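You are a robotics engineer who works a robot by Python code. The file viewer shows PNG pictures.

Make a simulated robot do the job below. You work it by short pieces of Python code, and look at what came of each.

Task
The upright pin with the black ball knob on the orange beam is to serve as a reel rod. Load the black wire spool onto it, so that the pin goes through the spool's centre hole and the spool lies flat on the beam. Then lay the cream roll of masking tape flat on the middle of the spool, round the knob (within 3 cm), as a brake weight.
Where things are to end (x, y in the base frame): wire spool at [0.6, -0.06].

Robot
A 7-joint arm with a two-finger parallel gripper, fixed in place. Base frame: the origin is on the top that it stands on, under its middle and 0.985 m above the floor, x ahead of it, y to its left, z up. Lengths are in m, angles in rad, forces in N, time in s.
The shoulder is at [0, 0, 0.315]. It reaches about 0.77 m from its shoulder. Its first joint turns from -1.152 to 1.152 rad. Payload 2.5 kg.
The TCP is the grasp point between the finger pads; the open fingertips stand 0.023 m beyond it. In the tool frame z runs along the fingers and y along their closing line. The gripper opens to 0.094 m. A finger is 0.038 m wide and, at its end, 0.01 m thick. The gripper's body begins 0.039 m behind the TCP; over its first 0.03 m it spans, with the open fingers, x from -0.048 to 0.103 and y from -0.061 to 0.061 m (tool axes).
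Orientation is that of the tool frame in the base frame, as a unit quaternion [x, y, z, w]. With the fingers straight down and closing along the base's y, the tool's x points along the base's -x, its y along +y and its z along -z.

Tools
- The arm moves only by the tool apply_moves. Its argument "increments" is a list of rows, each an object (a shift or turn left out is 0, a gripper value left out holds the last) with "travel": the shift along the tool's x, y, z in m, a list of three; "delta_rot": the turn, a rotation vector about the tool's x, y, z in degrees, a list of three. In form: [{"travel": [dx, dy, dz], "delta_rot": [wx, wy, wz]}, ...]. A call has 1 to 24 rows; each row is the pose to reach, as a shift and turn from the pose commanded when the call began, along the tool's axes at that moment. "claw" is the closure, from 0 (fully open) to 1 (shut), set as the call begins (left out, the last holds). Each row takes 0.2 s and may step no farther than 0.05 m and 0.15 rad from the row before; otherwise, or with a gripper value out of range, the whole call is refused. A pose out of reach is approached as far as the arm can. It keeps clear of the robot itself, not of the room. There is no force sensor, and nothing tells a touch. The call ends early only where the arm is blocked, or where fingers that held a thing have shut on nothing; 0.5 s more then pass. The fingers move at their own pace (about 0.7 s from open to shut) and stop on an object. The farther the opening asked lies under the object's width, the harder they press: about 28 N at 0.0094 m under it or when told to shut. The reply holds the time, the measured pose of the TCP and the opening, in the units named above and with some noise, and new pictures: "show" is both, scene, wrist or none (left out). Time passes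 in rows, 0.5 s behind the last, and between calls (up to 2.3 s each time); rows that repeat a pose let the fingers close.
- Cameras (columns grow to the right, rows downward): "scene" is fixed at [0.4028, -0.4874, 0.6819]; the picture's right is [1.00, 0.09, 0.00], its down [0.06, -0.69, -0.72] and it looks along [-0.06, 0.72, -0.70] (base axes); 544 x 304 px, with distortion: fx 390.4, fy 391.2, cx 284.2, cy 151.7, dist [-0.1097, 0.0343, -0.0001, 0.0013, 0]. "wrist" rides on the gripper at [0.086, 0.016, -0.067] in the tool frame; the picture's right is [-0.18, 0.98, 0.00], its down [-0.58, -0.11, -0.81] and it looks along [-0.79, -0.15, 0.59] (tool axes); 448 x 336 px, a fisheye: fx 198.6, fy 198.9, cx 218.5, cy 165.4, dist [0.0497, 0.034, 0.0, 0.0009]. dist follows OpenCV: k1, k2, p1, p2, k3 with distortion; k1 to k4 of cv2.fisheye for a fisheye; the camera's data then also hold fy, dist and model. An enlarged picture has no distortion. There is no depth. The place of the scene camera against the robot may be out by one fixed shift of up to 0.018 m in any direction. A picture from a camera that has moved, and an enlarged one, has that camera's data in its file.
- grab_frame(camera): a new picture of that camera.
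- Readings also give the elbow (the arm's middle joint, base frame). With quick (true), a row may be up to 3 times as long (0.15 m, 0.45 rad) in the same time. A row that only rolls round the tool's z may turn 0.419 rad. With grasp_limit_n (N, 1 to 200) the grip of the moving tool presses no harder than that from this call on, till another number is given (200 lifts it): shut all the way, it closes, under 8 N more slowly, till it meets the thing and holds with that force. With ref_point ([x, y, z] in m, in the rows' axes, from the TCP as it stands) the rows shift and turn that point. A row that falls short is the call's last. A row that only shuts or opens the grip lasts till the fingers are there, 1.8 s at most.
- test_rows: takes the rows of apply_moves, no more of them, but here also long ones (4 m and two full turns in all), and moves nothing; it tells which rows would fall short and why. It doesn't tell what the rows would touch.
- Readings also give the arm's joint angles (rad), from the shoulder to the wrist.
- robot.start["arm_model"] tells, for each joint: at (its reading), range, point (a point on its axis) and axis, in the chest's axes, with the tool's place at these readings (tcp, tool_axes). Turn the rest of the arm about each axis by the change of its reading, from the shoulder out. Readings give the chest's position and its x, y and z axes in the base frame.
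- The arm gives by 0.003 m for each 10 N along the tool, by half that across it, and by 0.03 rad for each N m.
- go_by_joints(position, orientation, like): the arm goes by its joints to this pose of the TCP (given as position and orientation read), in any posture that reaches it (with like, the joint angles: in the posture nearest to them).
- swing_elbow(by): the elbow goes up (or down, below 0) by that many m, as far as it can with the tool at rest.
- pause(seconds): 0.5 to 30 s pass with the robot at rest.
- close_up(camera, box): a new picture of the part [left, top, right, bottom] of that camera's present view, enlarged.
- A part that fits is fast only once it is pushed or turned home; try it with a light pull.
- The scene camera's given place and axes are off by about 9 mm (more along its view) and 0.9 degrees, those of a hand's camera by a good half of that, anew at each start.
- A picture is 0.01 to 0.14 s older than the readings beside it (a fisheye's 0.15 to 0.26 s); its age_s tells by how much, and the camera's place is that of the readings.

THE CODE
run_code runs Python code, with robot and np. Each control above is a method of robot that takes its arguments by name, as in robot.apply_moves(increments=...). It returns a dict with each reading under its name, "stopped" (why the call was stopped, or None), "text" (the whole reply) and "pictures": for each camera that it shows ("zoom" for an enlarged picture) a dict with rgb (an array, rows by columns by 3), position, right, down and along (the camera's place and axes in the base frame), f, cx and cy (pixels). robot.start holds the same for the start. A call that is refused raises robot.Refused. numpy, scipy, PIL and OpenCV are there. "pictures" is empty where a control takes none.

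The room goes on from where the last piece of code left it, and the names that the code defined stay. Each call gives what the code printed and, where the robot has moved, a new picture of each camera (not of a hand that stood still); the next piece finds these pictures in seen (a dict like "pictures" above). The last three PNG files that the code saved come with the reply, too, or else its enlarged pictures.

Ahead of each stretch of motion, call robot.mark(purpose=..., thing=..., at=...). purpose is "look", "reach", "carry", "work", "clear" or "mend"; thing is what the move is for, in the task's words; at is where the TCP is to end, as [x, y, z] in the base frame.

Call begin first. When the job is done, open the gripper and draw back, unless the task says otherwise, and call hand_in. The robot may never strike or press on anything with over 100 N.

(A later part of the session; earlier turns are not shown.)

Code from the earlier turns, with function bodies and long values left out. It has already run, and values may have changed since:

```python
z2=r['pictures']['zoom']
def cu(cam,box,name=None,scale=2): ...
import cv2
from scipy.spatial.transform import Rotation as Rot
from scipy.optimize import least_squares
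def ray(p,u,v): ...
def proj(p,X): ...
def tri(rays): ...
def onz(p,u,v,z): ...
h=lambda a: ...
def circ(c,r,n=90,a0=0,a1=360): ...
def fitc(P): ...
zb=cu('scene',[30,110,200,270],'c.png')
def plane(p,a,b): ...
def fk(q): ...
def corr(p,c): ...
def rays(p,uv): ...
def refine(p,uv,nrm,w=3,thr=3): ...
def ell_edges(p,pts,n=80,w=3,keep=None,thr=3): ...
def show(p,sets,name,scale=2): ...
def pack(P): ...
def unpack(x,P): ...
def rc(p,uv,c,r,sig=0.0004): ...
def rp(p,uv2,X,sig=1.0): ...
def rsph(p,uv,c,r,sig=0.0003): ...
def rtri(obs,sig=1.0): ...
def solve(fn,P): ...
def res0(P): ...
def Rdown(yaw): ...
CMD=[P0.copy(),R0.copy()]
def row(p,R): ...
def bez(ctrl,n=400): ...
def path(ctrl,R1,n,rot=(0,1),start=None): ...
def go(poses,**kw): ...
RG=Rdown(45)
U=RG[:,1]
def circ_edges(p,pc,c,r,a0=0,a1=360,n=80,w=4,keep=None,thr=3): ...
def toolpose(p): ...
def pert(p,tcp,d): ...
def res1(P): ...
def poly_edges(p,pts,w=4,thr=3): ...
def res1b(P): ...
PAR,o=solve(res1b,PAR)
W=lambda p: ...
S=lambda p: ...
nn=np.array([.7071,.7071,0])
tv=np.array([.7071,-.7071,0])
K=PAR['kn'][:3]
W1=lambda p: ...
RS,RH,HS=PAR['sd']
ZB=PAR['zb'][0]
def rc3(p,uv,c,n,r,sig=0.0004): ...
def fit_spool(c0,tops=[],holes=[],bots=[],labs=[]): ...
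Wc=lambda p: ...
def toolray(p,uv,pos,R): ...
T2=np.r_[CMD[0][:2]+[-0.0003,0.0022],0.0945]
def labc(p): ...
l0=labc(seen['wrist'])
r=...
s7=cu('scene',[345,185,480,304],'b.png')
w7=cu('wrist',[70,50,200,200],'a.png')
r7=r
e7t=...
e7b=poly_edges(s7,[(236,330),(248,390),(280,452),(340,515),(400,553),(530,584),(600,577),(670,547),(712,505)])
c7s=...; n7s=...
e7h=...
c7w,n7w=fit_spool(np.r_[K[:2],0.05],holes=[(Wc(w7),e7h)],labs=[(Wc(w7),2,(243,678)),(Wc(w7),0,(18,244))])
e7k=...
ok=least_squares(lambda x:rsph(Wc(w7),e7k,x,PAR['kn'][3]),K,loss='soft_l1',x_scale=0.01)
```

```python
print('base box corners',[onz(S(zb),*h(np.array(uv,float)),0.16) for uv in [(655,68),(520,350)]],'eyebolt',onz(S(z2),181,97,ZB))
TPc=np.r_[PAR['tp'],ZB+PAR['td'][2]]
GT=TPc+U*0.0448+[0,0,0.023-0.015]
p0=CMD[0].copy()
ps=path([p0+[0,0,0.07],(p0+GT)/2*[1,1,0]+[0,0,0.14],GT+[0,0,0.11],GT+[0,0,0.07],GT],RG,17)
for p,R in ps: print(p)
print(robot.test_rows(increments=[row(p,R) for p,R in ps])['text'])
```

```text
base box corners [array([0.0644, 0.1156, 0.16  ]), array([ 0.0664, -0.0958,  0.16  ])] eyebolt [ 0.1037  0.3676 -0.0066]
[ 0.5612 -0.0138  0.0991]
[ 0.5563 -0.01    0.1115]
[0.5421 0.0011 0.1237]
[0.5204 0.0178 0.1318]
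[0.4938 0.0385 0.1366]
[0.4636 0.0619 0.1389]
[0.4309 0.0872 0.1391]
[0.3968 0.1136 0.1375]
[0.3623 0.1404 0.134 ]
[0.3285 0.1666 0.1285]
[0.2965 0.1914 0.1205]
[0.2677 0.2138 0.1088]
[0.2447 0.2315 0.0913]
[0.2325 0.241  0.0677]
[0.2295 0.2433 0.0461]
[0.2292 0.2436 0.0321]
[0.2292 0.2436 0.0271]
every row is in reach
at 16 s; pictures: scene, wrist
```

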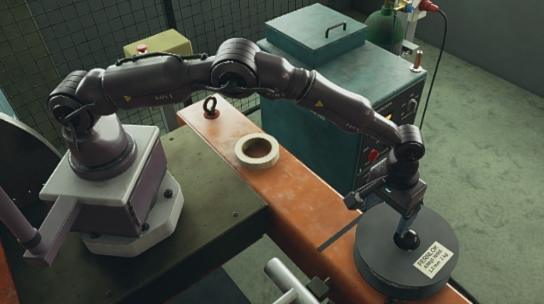

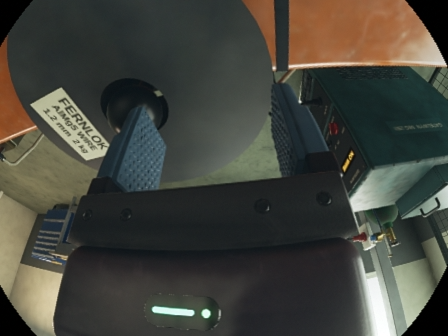

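```python
robot.mark(purpose='reach',thing='cream roll of masking tape',at=GT.tolist())
r8=go(ps,claw=0.42,grasp_limit_n=200)
w8=cu('wrist',[60,20,290,200],'a.png')
s8=cu('scene',[215,110,295,178],'b.png')
```

```text
t: 20.9
position: [0.2274, 0.2422, 0.027]
orientation: [-0.385, 0.923, -0.001, 0.0]
grip_width: 0.0549
joint angles: [-0.803, 0.871, 0.019, 2.075, -0.079, 0.197, 0.103]
elbow: [0.1722, 0.1766, 0.4867]
joints allow a turn about the tool's z of: [3.84, -4.189]
chest position: [-0.0001, 0.0006, 0.3153]
chest axes: [[1.0, 0.0, 0.0], [0.0, 1.0, 0.0], [0.0, 0.0, 1.0]]
stopped None cmd [0.2292 0.2436 0.0271] err [-0.0018 -0.0014 -0.0001] rot err deg [-0.1059 -0.0438  0.2838]
a.png {'position': array([0.1539, 0.1928, 0.0943]), 'right': array([-0.568 ,  0.8231,  0.0004]), 'down': array([0.4875, 0.336 , 0.8059]), 'along': array([ 0.6632,  0.4579, -0.592 ]), 'f': 283.0, 'cx': 323.7, 'cy': 342.1, 'age_s': 0.235} (448, 448, 3)
b.png {'position': array([ 0.4028, -0.4874,  0.6819]), 'right': array([0.996 , 0.0891, 0.    ]), 'down': array([ 0.0619, -0.6926, -0.7187]), 'along': array([-0.064 ,  0.7158, -0.6953]), 'f': 1759.4, 'cx': 404.4, 'cy': 188.3, 'age_s': 0.092} (307, 544, 3)
at 21 s; pictures: scene, wrist, a.png, b.png
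```

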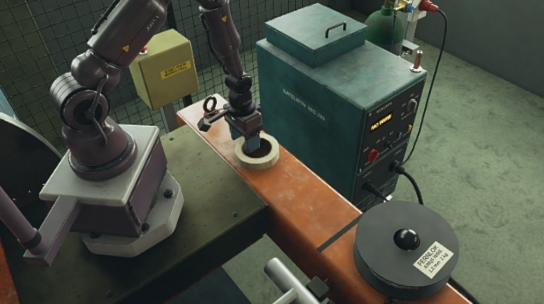

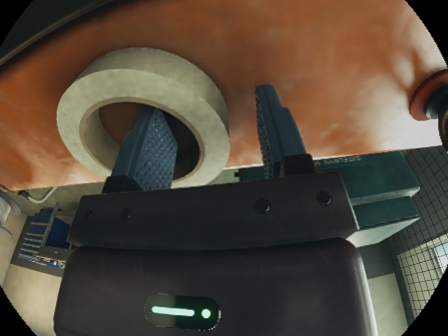

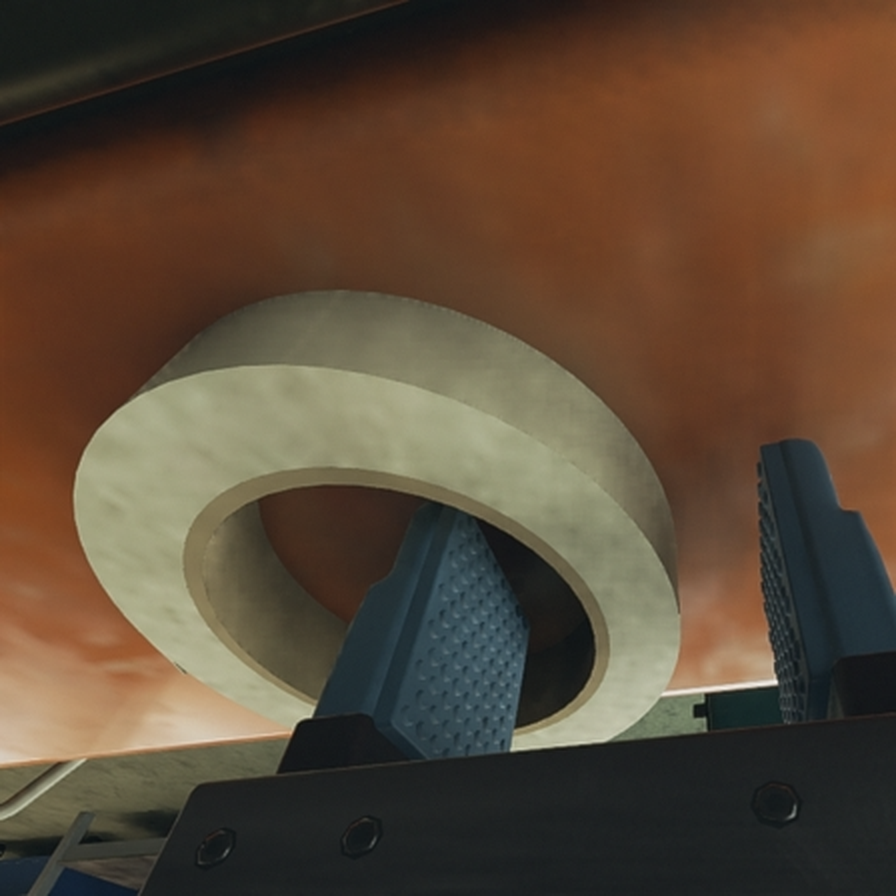

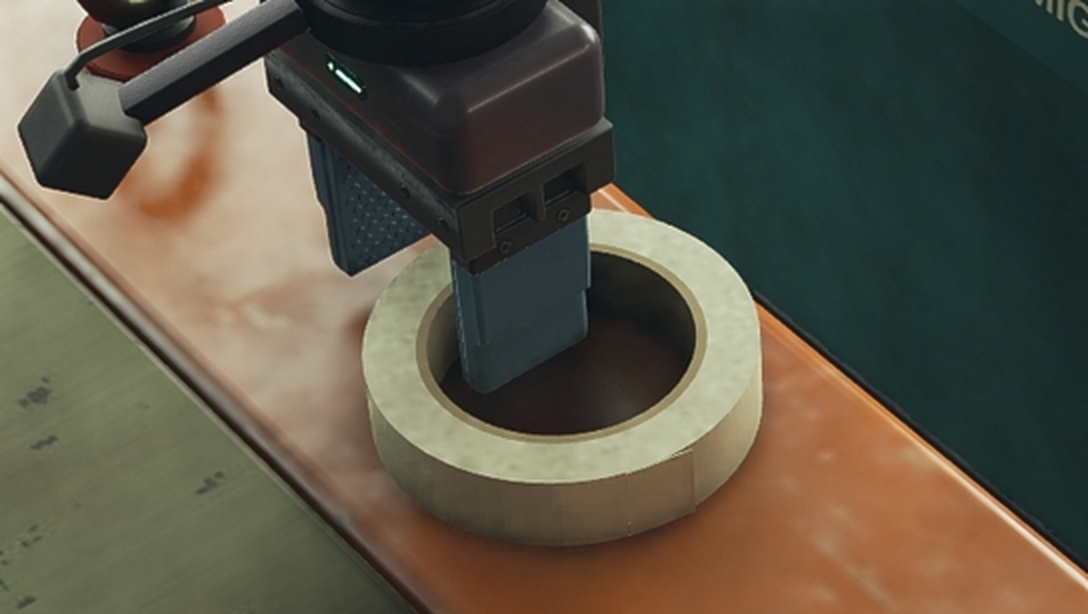

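```python
r9=go([(CMD[0],CMD[1])],claw=1)
w9=cu('wrist',[60,20,290,200],'a.png')
s9=cu('scene',[345,185,480,304],'b.png')
```

```text
t: 21.7
position: [0.2275, 0.2422, 0.027]
orientation: [-0.385, 0.923, 0.0, -0.001]
grip_width: 0.0211
joint angles: [-0.801, 0.871, 0.019, 2.075, -0.079, 0.197, 0.103]
elbow: [0.1735, 0.1826, 0.4851]
joints allow a turn about the tool's z of: [3.84, -4.189]
chest position: [-0.0001, 0.0006, 0.3153]
chest axes: [[1.0, 0.0, 0.0], [0.0, 1.0, 0.0], [0.0, 0.0, 1.0]]
stopped None cmd [0.2292 0.2436 0.0271] err [-0.0017 -0.0014 -0.0001] rot err deg [-0.0438  0.1059  0.2838]
a.png {'position': array([0.1539, 0.1928, 0.0943]), 'right': array([-0.5675,  0.8234,  0.0005]), 'down': array([0.4878, 0.3357, 0.8059]), 'along': array([ 0.6634,  0.4576, -0.5921]), 'f': 283.0, 'cx': 323.7, 'cy': 342.1, 'age_s': 0.239} (448, 448, 3)
b.png {'position': array([ 0.4028, -0.4874,  0.6819]), 'right': array([0.996 , 0.0891, 0.    ]), 'down': array([ 0.0619, -0.6926, -0.7187]), 'along': array([-0.064 ,  0.7158, -0.6953]), 'f': 959.0, 'cx': -53.3, 'cy': -81.9, 'age_s': 0.096} (307, 544, 3)
at 22 s; pictures: scene, wrist, a.png, b.png
```

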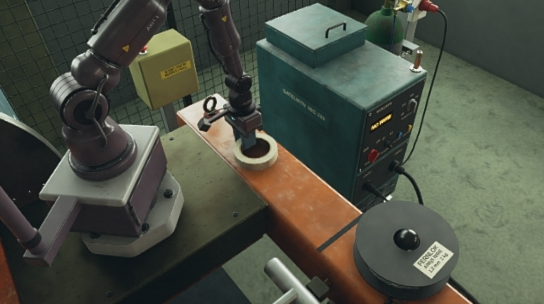

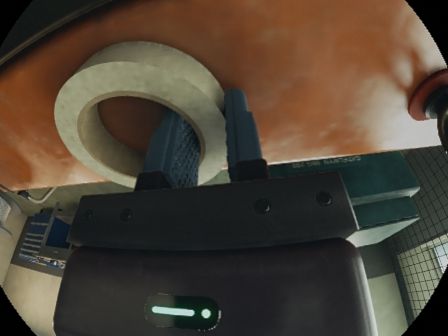

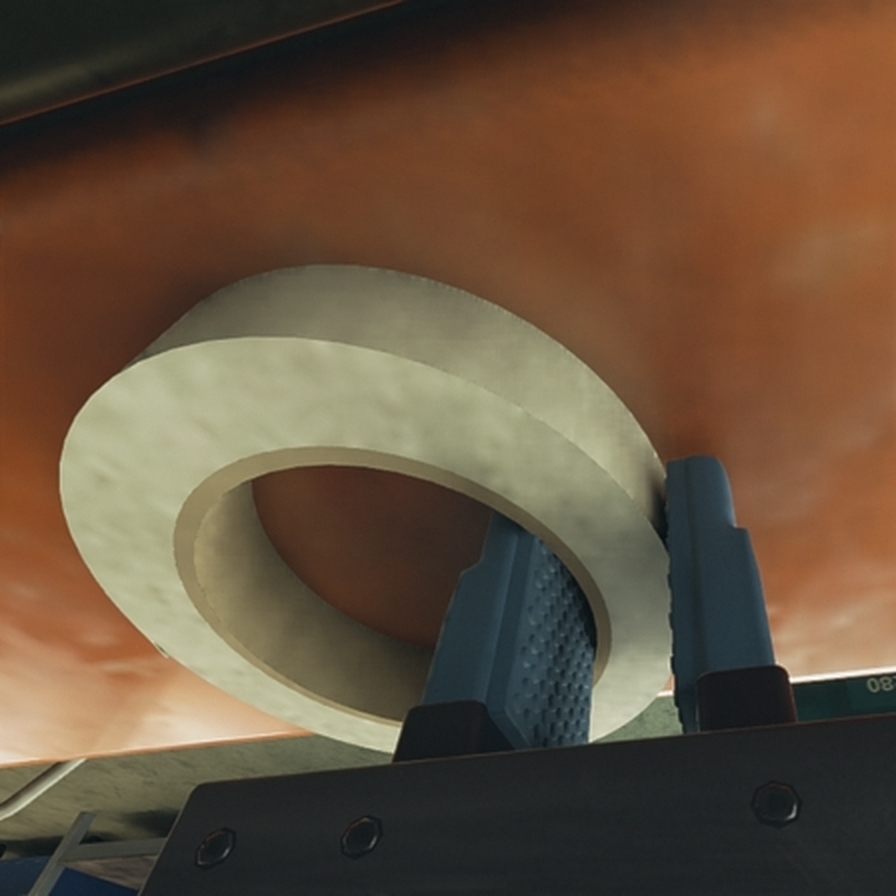

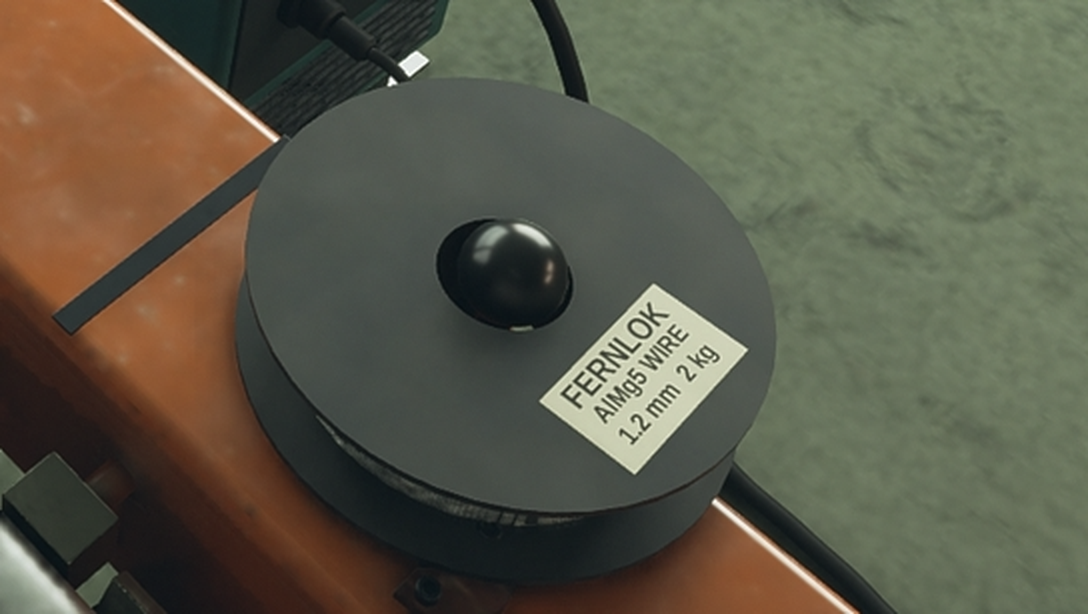

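```python
RT,RTI,HT=PAR['td']
def fit_tape(c0,tops=[],ins=[],bots=[]):
    def f(x):
        c=x[:3];n=np.r_[x[3:],1];n/=np.linalg.norm(n);r=[]
        for p,e in tops:r.append(rc3(p,e,c,n,RT))
        for p,e in ins:r.append(rc3(p,e,c,n,RTI))
        for p,e in bots:r.append(rc3(p,e,c-n*HT,n,RT))
        return np.concatenate(r)
    o=least_squares(f,np.r_[c0,0,0],loss='soft_l1',x_scale=0.01);n=np.r_[o.x[3:],1];n/=np.linalg.norm(n)
    print('tape top centre',o.x[:3],'tilt t,n',np.degrees([n@tv,n@nn]),'rms',np.sqrt(np.mean(o.fun**2)));return o.x[:3],n
e9t=ell_edges(w9,[(59,475),(85,400),(150,357),(265,337),(400,360),(520,408),(620,490),(660,695),(610,733),(370,747),(270,716),(120,608),(75,540)],60,keep=lambda u,v:u<400 or (u<520 and v<500))
e9i=poly_edges(w9,[(265,478),(300,467),(340,464),(390,471),(440,486),(480,504)])
e9b=poly_edges(w9,[(210,297),(260,272),(330,264),(400,272),(470,293),(540,332),(600,383),(640,433)])
c9,n9=fit_tape(TPc,[(Wc(w9),e9t)],[(Wc(w9),e9i)],[(Wc(w9),e9b)])
p9,R9=toolpose(w9);OT=R9.T@(c9-p9);NT=R9.T@n9;print(OT,NT)
nS=(n7s+n7w)/2;nS/=np.linalg.norm(nS)
RP=Rot.from_rotvec(np.cross(RG@NT,nS)).as_matrix()@RG
cS=np.array([0.5980,-0.0570,0.0535])
TP=cS+nS*HT-RP@OT;print('place',TP)
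Kb=(K+ok.x)/2
kt=RP.T@(Kb-TP);print('knob in tool',kt,'gap to inner finger',np.hypot(abs(kt[1])-0.0225,kt[2]-0.023)-0.021)
```

```text
tape top centre [0.2591 0.2096 0.0213] tilt t,n [ 0.1391 -0.0391] rms 0.26123601786288736
[ 0.0009 -0.0468  0.0059] [ 0.0026 -0.0022 -1.    ]
place [ 0.5646 -0.0224  0.0831]
knob in tool [-0.0013 -0.0489  0.0331] gap to inner finger 0.007265773702457536
at 22 s; pictures: none, as the robot has not moved
```

```python
p0=CMD[0].copy();TE=TP+[0.0008,0.0004,0.0005]
ps=path([p0+[0,0,0.11],(p0*0.6+TE*0.4)*[1,1,0]+[0,0,0.16],TE+[0,0,0.085],TE+[0,0,0.07],TE+[0,0,0.05],TE],RP,21,rot=(0.2,0.8))
for p,R in ps:
    c=p+R@OT;ring=np.vstack([circ(c-[0,0,HT],rr) for rr in (RTI,0.047,RT)])
    m=np.hypot(*(ring[:,:2]-cS[:2]).T)<RS+0.01
    print(p,'knob gap',round(np.linalg.norm(ring-Kb,axis=1).min()-0.021,4),'over spool',round(ring[m,2].min()-cS[2],4) if m.any() else None)
    assert np.linalg.norm(ring-Kb,axis=1).min()-0.021>0.008
robot.mark(purpose='carry',thing='cream roll of masking tape',at=TE.tolist())
r10=go(ps)
w10=cu('wrist',[60,20,290,200],'a.png')
s10=cu('scene',[355,185,460,285],'b.png')
```

```text
[0.2293 0.2435 0.0306] knob gap 0.358 over spool None
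[0.2301 0.2429 0.0405] knob gap 0.3557 over spool None
[0.2336 0.2401 0.0556] knob gap 0.3498 over spool None
[0.2421 0.2334 0.0734] knob gap 0.3381 over spool None
[0.2565 0.222  0.0908] knob gap 0.3197 over spool None
[0.2759 0.2066 0.1059] knob gap 0.2955 over spool None
[0.2992 0.1883 0.1184] knob gap 0.2673 over spool None
[0.3251 0.1678 0.1287] knob gap 0.2361 over spool None
[0.3528 0.1459 0.1369] knob gap 0.2033 over spool None
[0.3816 0.1231 0.1433] knob gap 0.1698 over spool None
[0.4109 0.1    0.1481] knob gap 0.1368 over spool None
[0.4401 0.077  0.1513] knob gap 0.1058 over spool 0.0675
[0.4685 0.0545 0.1531] knob gap 0.0787 over spool 0.0695
[0.4957 0.0331 0.1531] knob gap 0.0585 over spool 0.0698
[0.5208 0.0132 0.151 ] knob gap 0.0483 over spool 0.0678
[ 0.5432 -0.0045  0.1454] knob gap 0.043 over spool 0.0623
[ 0.5599 -0.0177  0.1324] knob gap 0.0369 over spool 0.0493
[ 0.565  -0.0217  0.1128] knob gap 0.0253 over spool 0.0297
[ 0.5654 -0.022   0.0971] knob gap 0.0171 over spool 0.0139
[ 0.5654 -0.022   0.0871] knob gap 0.0144 over spool 0.004
[ 0.5654 -0.022   0.0836] knob gap 0.014 over spool 0.0005
t: 26.5
position: [0.5629, -0.0225, 0.0838]
orientation: [-0.386, 0.922, -0.019, 0.007]
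grip_width: 0.0211
joint angles: [0.068, 1.22, 0.084, 0.915, -0.129, 0.981, -0.761]
elbow: [0.292, -0.0169, 0.3908]
joints allow a turn about the tool's z of: [4.189, -2.443]
chest position: [-0.0001, 0.0006, 0.3153]
chest axes: [[1.0, 0.0, 0.0], [0.0, 1.0, 0.0], [0.0, 0.0, 1.0]]
stopped None cmd [ 0.5654 -0.022   0.0836] err [-0.0025 -0.0005  0.0002] rot err deg [0.0784 0.0861 0.4396]
a.png {'position': array([ 0.4893, -0.0702,  0.1507]), 'right': array([-0.5691,  0.8213, -0.0398]), 'down': array([0.4637, 0.3605, 0.8093]), 'along': array([ 0.6791,  0.4421, -0.5859]), 'f': 283.0, 'cx': 323.7, 'cy': 342.1, 'age_s': 0.233} (448, 448, 3)
b.png {'position': array([ 0.4028, -0.4874,  0.6819]), 'right': array([0.996 , 0.0891, 0.    ]), 'down': array([ 0.0619, -0.6926, -0.7187]), 'along': array([-0.064 ,  0.7158, -0.6953]), 'f': 1152.0, 'cx': -100.7, 'cy': -98.7, 'age_s': 0.09} (307, 544, 3)
at 26 s; pictures: scene, wrist, a.png, b.png
```

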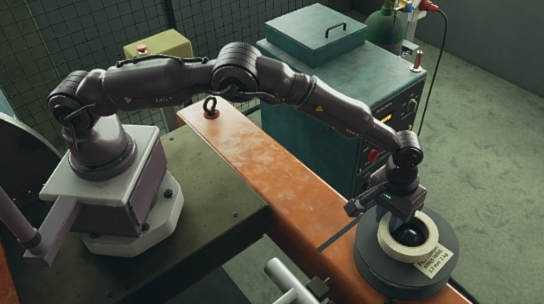

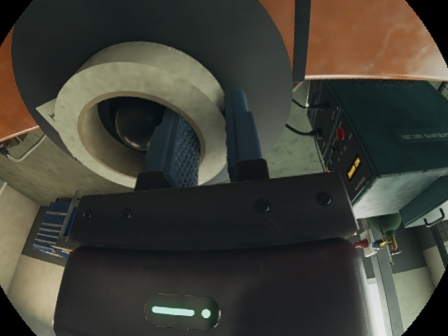

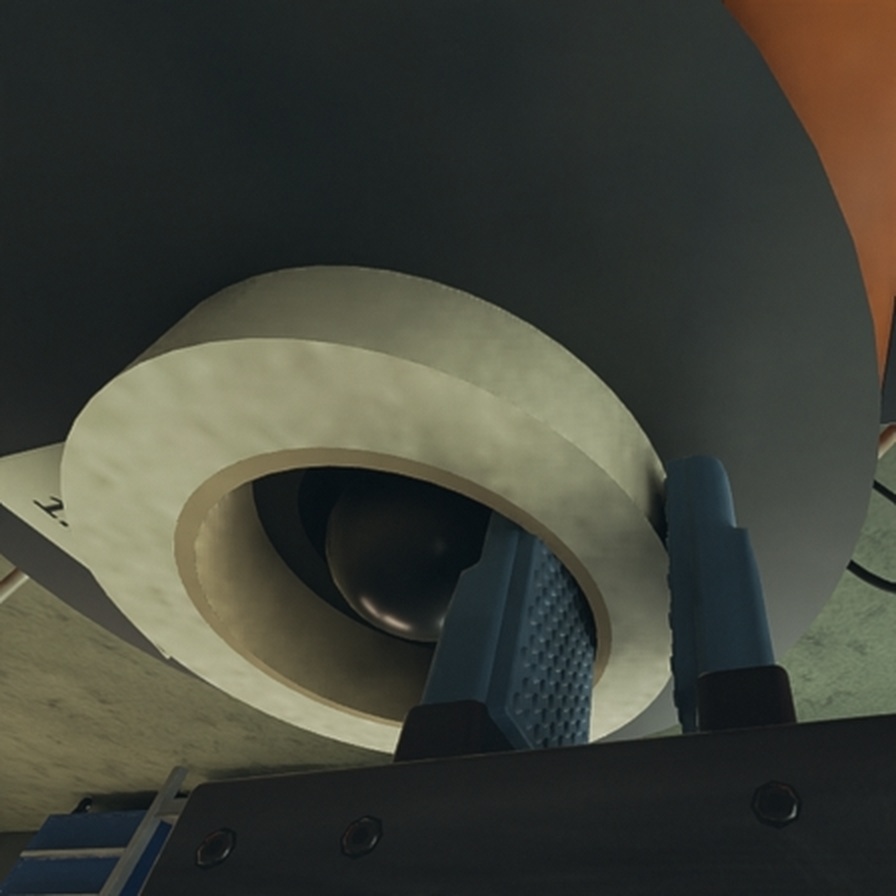

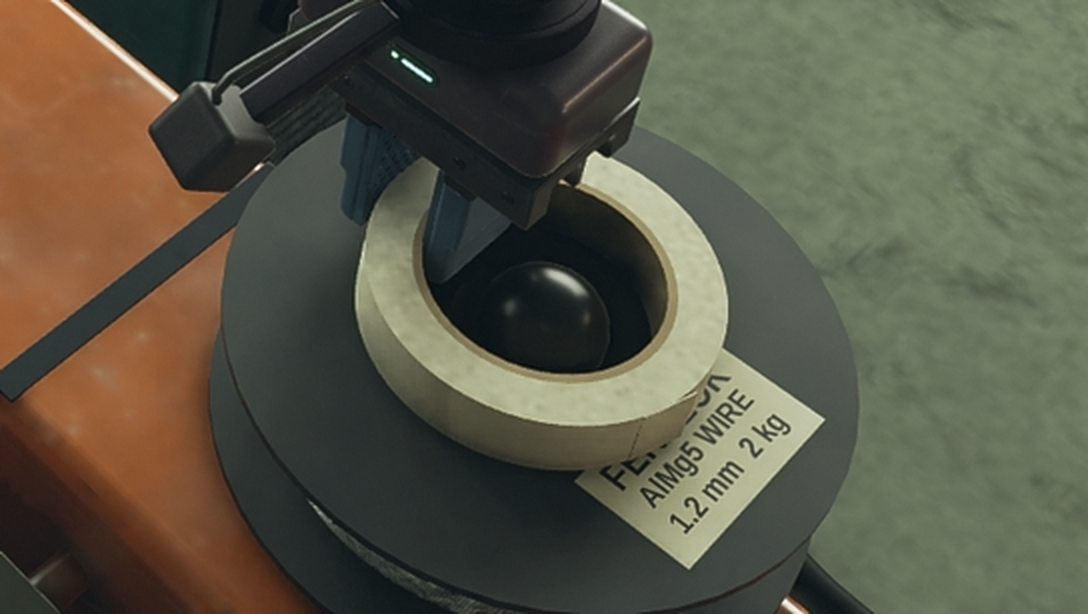

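```python
END=np.array([0.50,0.04,0.21])
robot.mark(purpose='clear',thing='cream roll of masking tape',at=END.tolist())
r11=go([(CMD[0],CMD[1])],claw=0.68)
assert r11['grip_width']>0.027
r12=go(path([CMD[0]+nS*0.045],RP,4))
r13=go(path([CMD[0]+nS*0.04,END],RG,7),claw=0)
s13=cu('scene',[345,185,480,304],'a.png')
w13=cu('wrist',[50,0,240,170],'b.png')
```

```text
t: 27.1
position: [0.563, -0.0226, 0.0839]
orientation: [-0.385, 0.923, -0.018, 0.007]
grip_width: 0.0301
joint angles: [0.068, 1.222, 0.084, 0.915, -0.129, 0.983, -0.761]
elbow: [0.292, -0.0169, 0.3908]
joints allow a turn about the tool's z of: [4.189, -2.443]
chest position: [-0.0001, 0.0006, 0.3153]
chest axes: [[1.0, 0.0, 0.0], [0.0, 1.0, 0.0], [0.0, 0.0, 1.0]]
stopped None cmd [ 0.5654 -0.022   0.0836] err [-0.0024 -0.0006  0.0003] rot err deg [0.1873 0.1284 0.2906]
t: 28.3
position: [0.5632, -0.0196, 0.1311]
orientation: [-0.385, 0.923, -0.018, 0.007]
grip_width: 0.0301
joint angles: [0.068, 1.119, 0.089, 0.956, -0.126, 1.044, -0.759]
elbow: [0.2796, -0.0164, 0.42]
joints allow a turn about the tool's z of: [4.189, -2.443]
chest position: [-0.0001, 0.0006, 0.3153]
chest axes: [[1.0, 0.0, 0.0], [0.0, 1.0, 0.0], [0.0, 0.0, 1.0]]
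stopped None cmd [ 0.5641 -0.0208  0.1286] err [-0.0009  0.0012  0.0025] rot err deg [0.1873 0.1284 0.2906]
t: 30.1
position: [0.4971, 0.0407, 0.2114]
orientation: [-0.386, 0.923, -0.002, 0.0]
grip_width: 0.0935
joint angles: [-0.01, 0.768, 0.117, 1.346, -0.098, 1.033, -0.644]
elbow: [0.2269, 0.0061, 0.5102]
joints allow a turn about the tool's z of: [4.189, -2.793]
chest position: [-0.0001, 0.0006, 0.3153]
chest axes: [[1.0, 0.0, 0.0], [0.0, 1.0, 0.0], [0.0, 0.0, 1.0]]
stopped None cmd [0.5  0.04 0.21] err [-0.0029  0.0007  0.0014] rot err deg [-0.2116 -0.0877  0.3895]
a.png {'position': array([ 0.4028, -0.4874,  0.6819]), 'right': array([0.996 , 0.0891, 0.    ]), 'down': array([ 0.0619, -0.6926, -0.7187]), 'along': array([-0.064 ,  0.7158, -0.6953]), 'f': 959.0, 'cx': -53.3, 'cy': -81.9, 'age_s': 0.107} (307, 544, 3)
b.png {'position': array([ 0.4253, -0.0081,  0.2781]), 'right': array([-0.5694,  0.822 , -0.0043]), 'down': array([0.4839, 0.3394, 0.8066]), 'along': array([ 0.6645,  0.4572, -0.591 ]), 'f': 307.7, 'cx': 406.7, 'cy': 418.9, 'age_s': 0.25} (448, 448, 3)
at 30 s; pictures: scene, wrist, a.png, b.png
```

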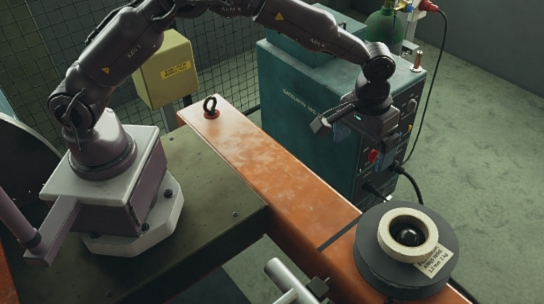

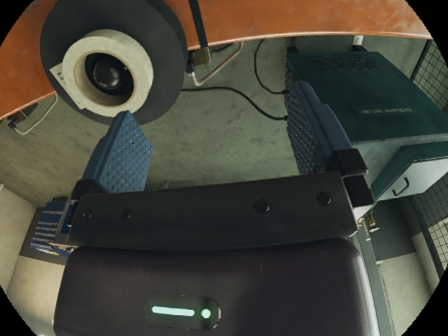

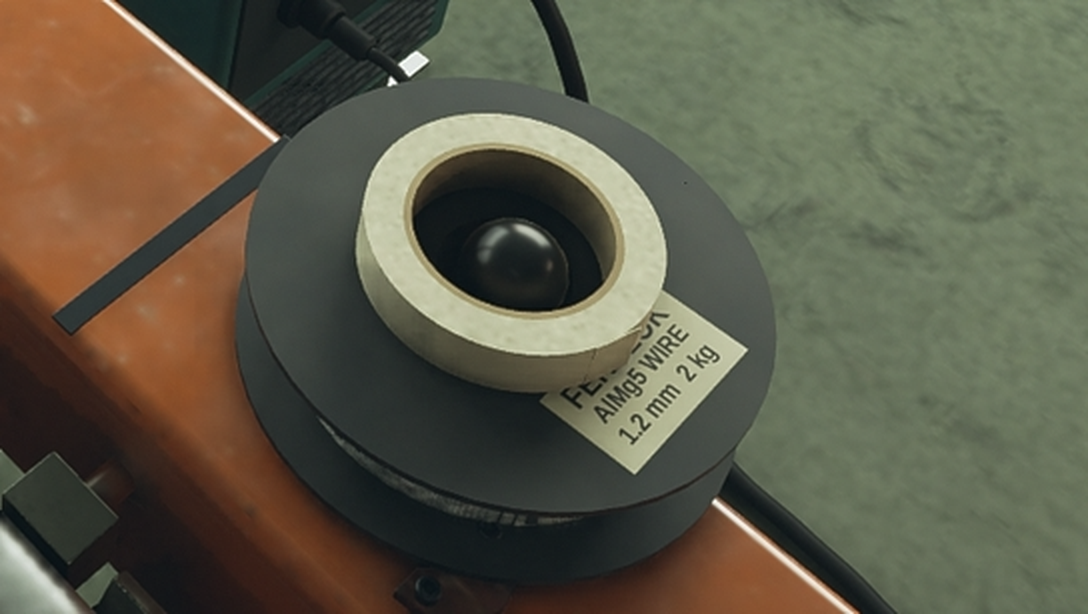

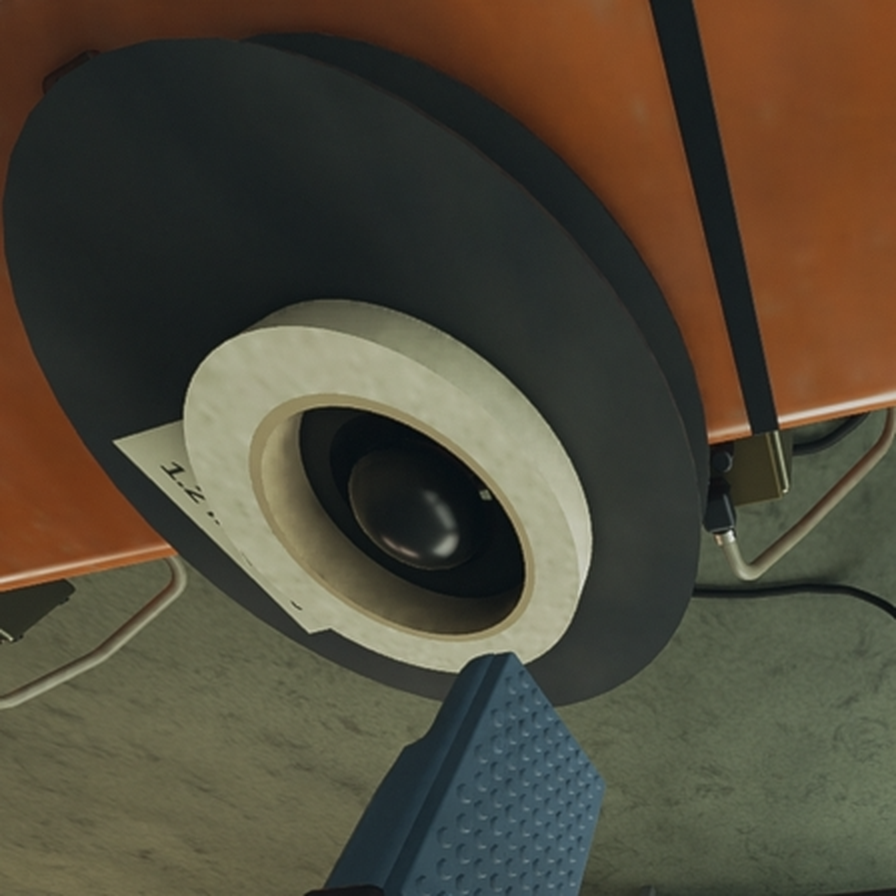

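```python
et=ell_edges(s13,[(362,210),(385,152),(440,119),(500,113),(580,135),(640,185),(667,260),(640,322),(580,351),(520,355),(440,328),(380,270)],keep=lambda u,v:u>385 or v>260)
ei=poly_edges(s13,[(416,195),(435,168),(465,152),(500,149),(540,157),(580,180),(607,215)])
cT,nT=fit_tape(cS+nS*HT,[(S(s13),et)],[(S(s13),ei)])
es=circ_edges(s13,S(s13),c7s,RS,w=7)
cF,nF=fit_spool(c7s,tops=[(S(s13),ell_edges(s13,[(245,250),(265,175),(320,115),(460,77),(600,106),(690,170),(750,245),(776,340),(745,435),(670,495),(560,513),(440,488),(330,418),(265,330)]))],labs=[(S(s13),0,(540,401)),(S(s13),1,(635,474)),(S(s13),2,(748,351))])
b=cT-nT*HT
print('tape bottom - spool top',b-cF,'tape - knob',np.hypot(*(b-K)[:2]),'spool - goal',np.hypot(*(cF[:2]-[0.6,-0.06])))
```

```text
tape top centre [ 0.597  -0.0564  0.0795] tilt t,n [-2.3476  0.0641] rms 0.3961631646285729
top centre [ 0.5988 -0.0594  0.0525] normal [-0.0275  0.0292  0.9992] tilt t,n deg [-2.3003  0.069 ] yaw 1.9665338367939564 rms 1.3376615551945594
tape bottom - spool top [-0.0011  0.0022  0.0013] tape - knob 0.004817836518312921 spool - goal 0.0013325137030290282
at 30 s; pictures: none, as the robot has not moved
```

Request:
hand_in()

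```text
Handed in.
```

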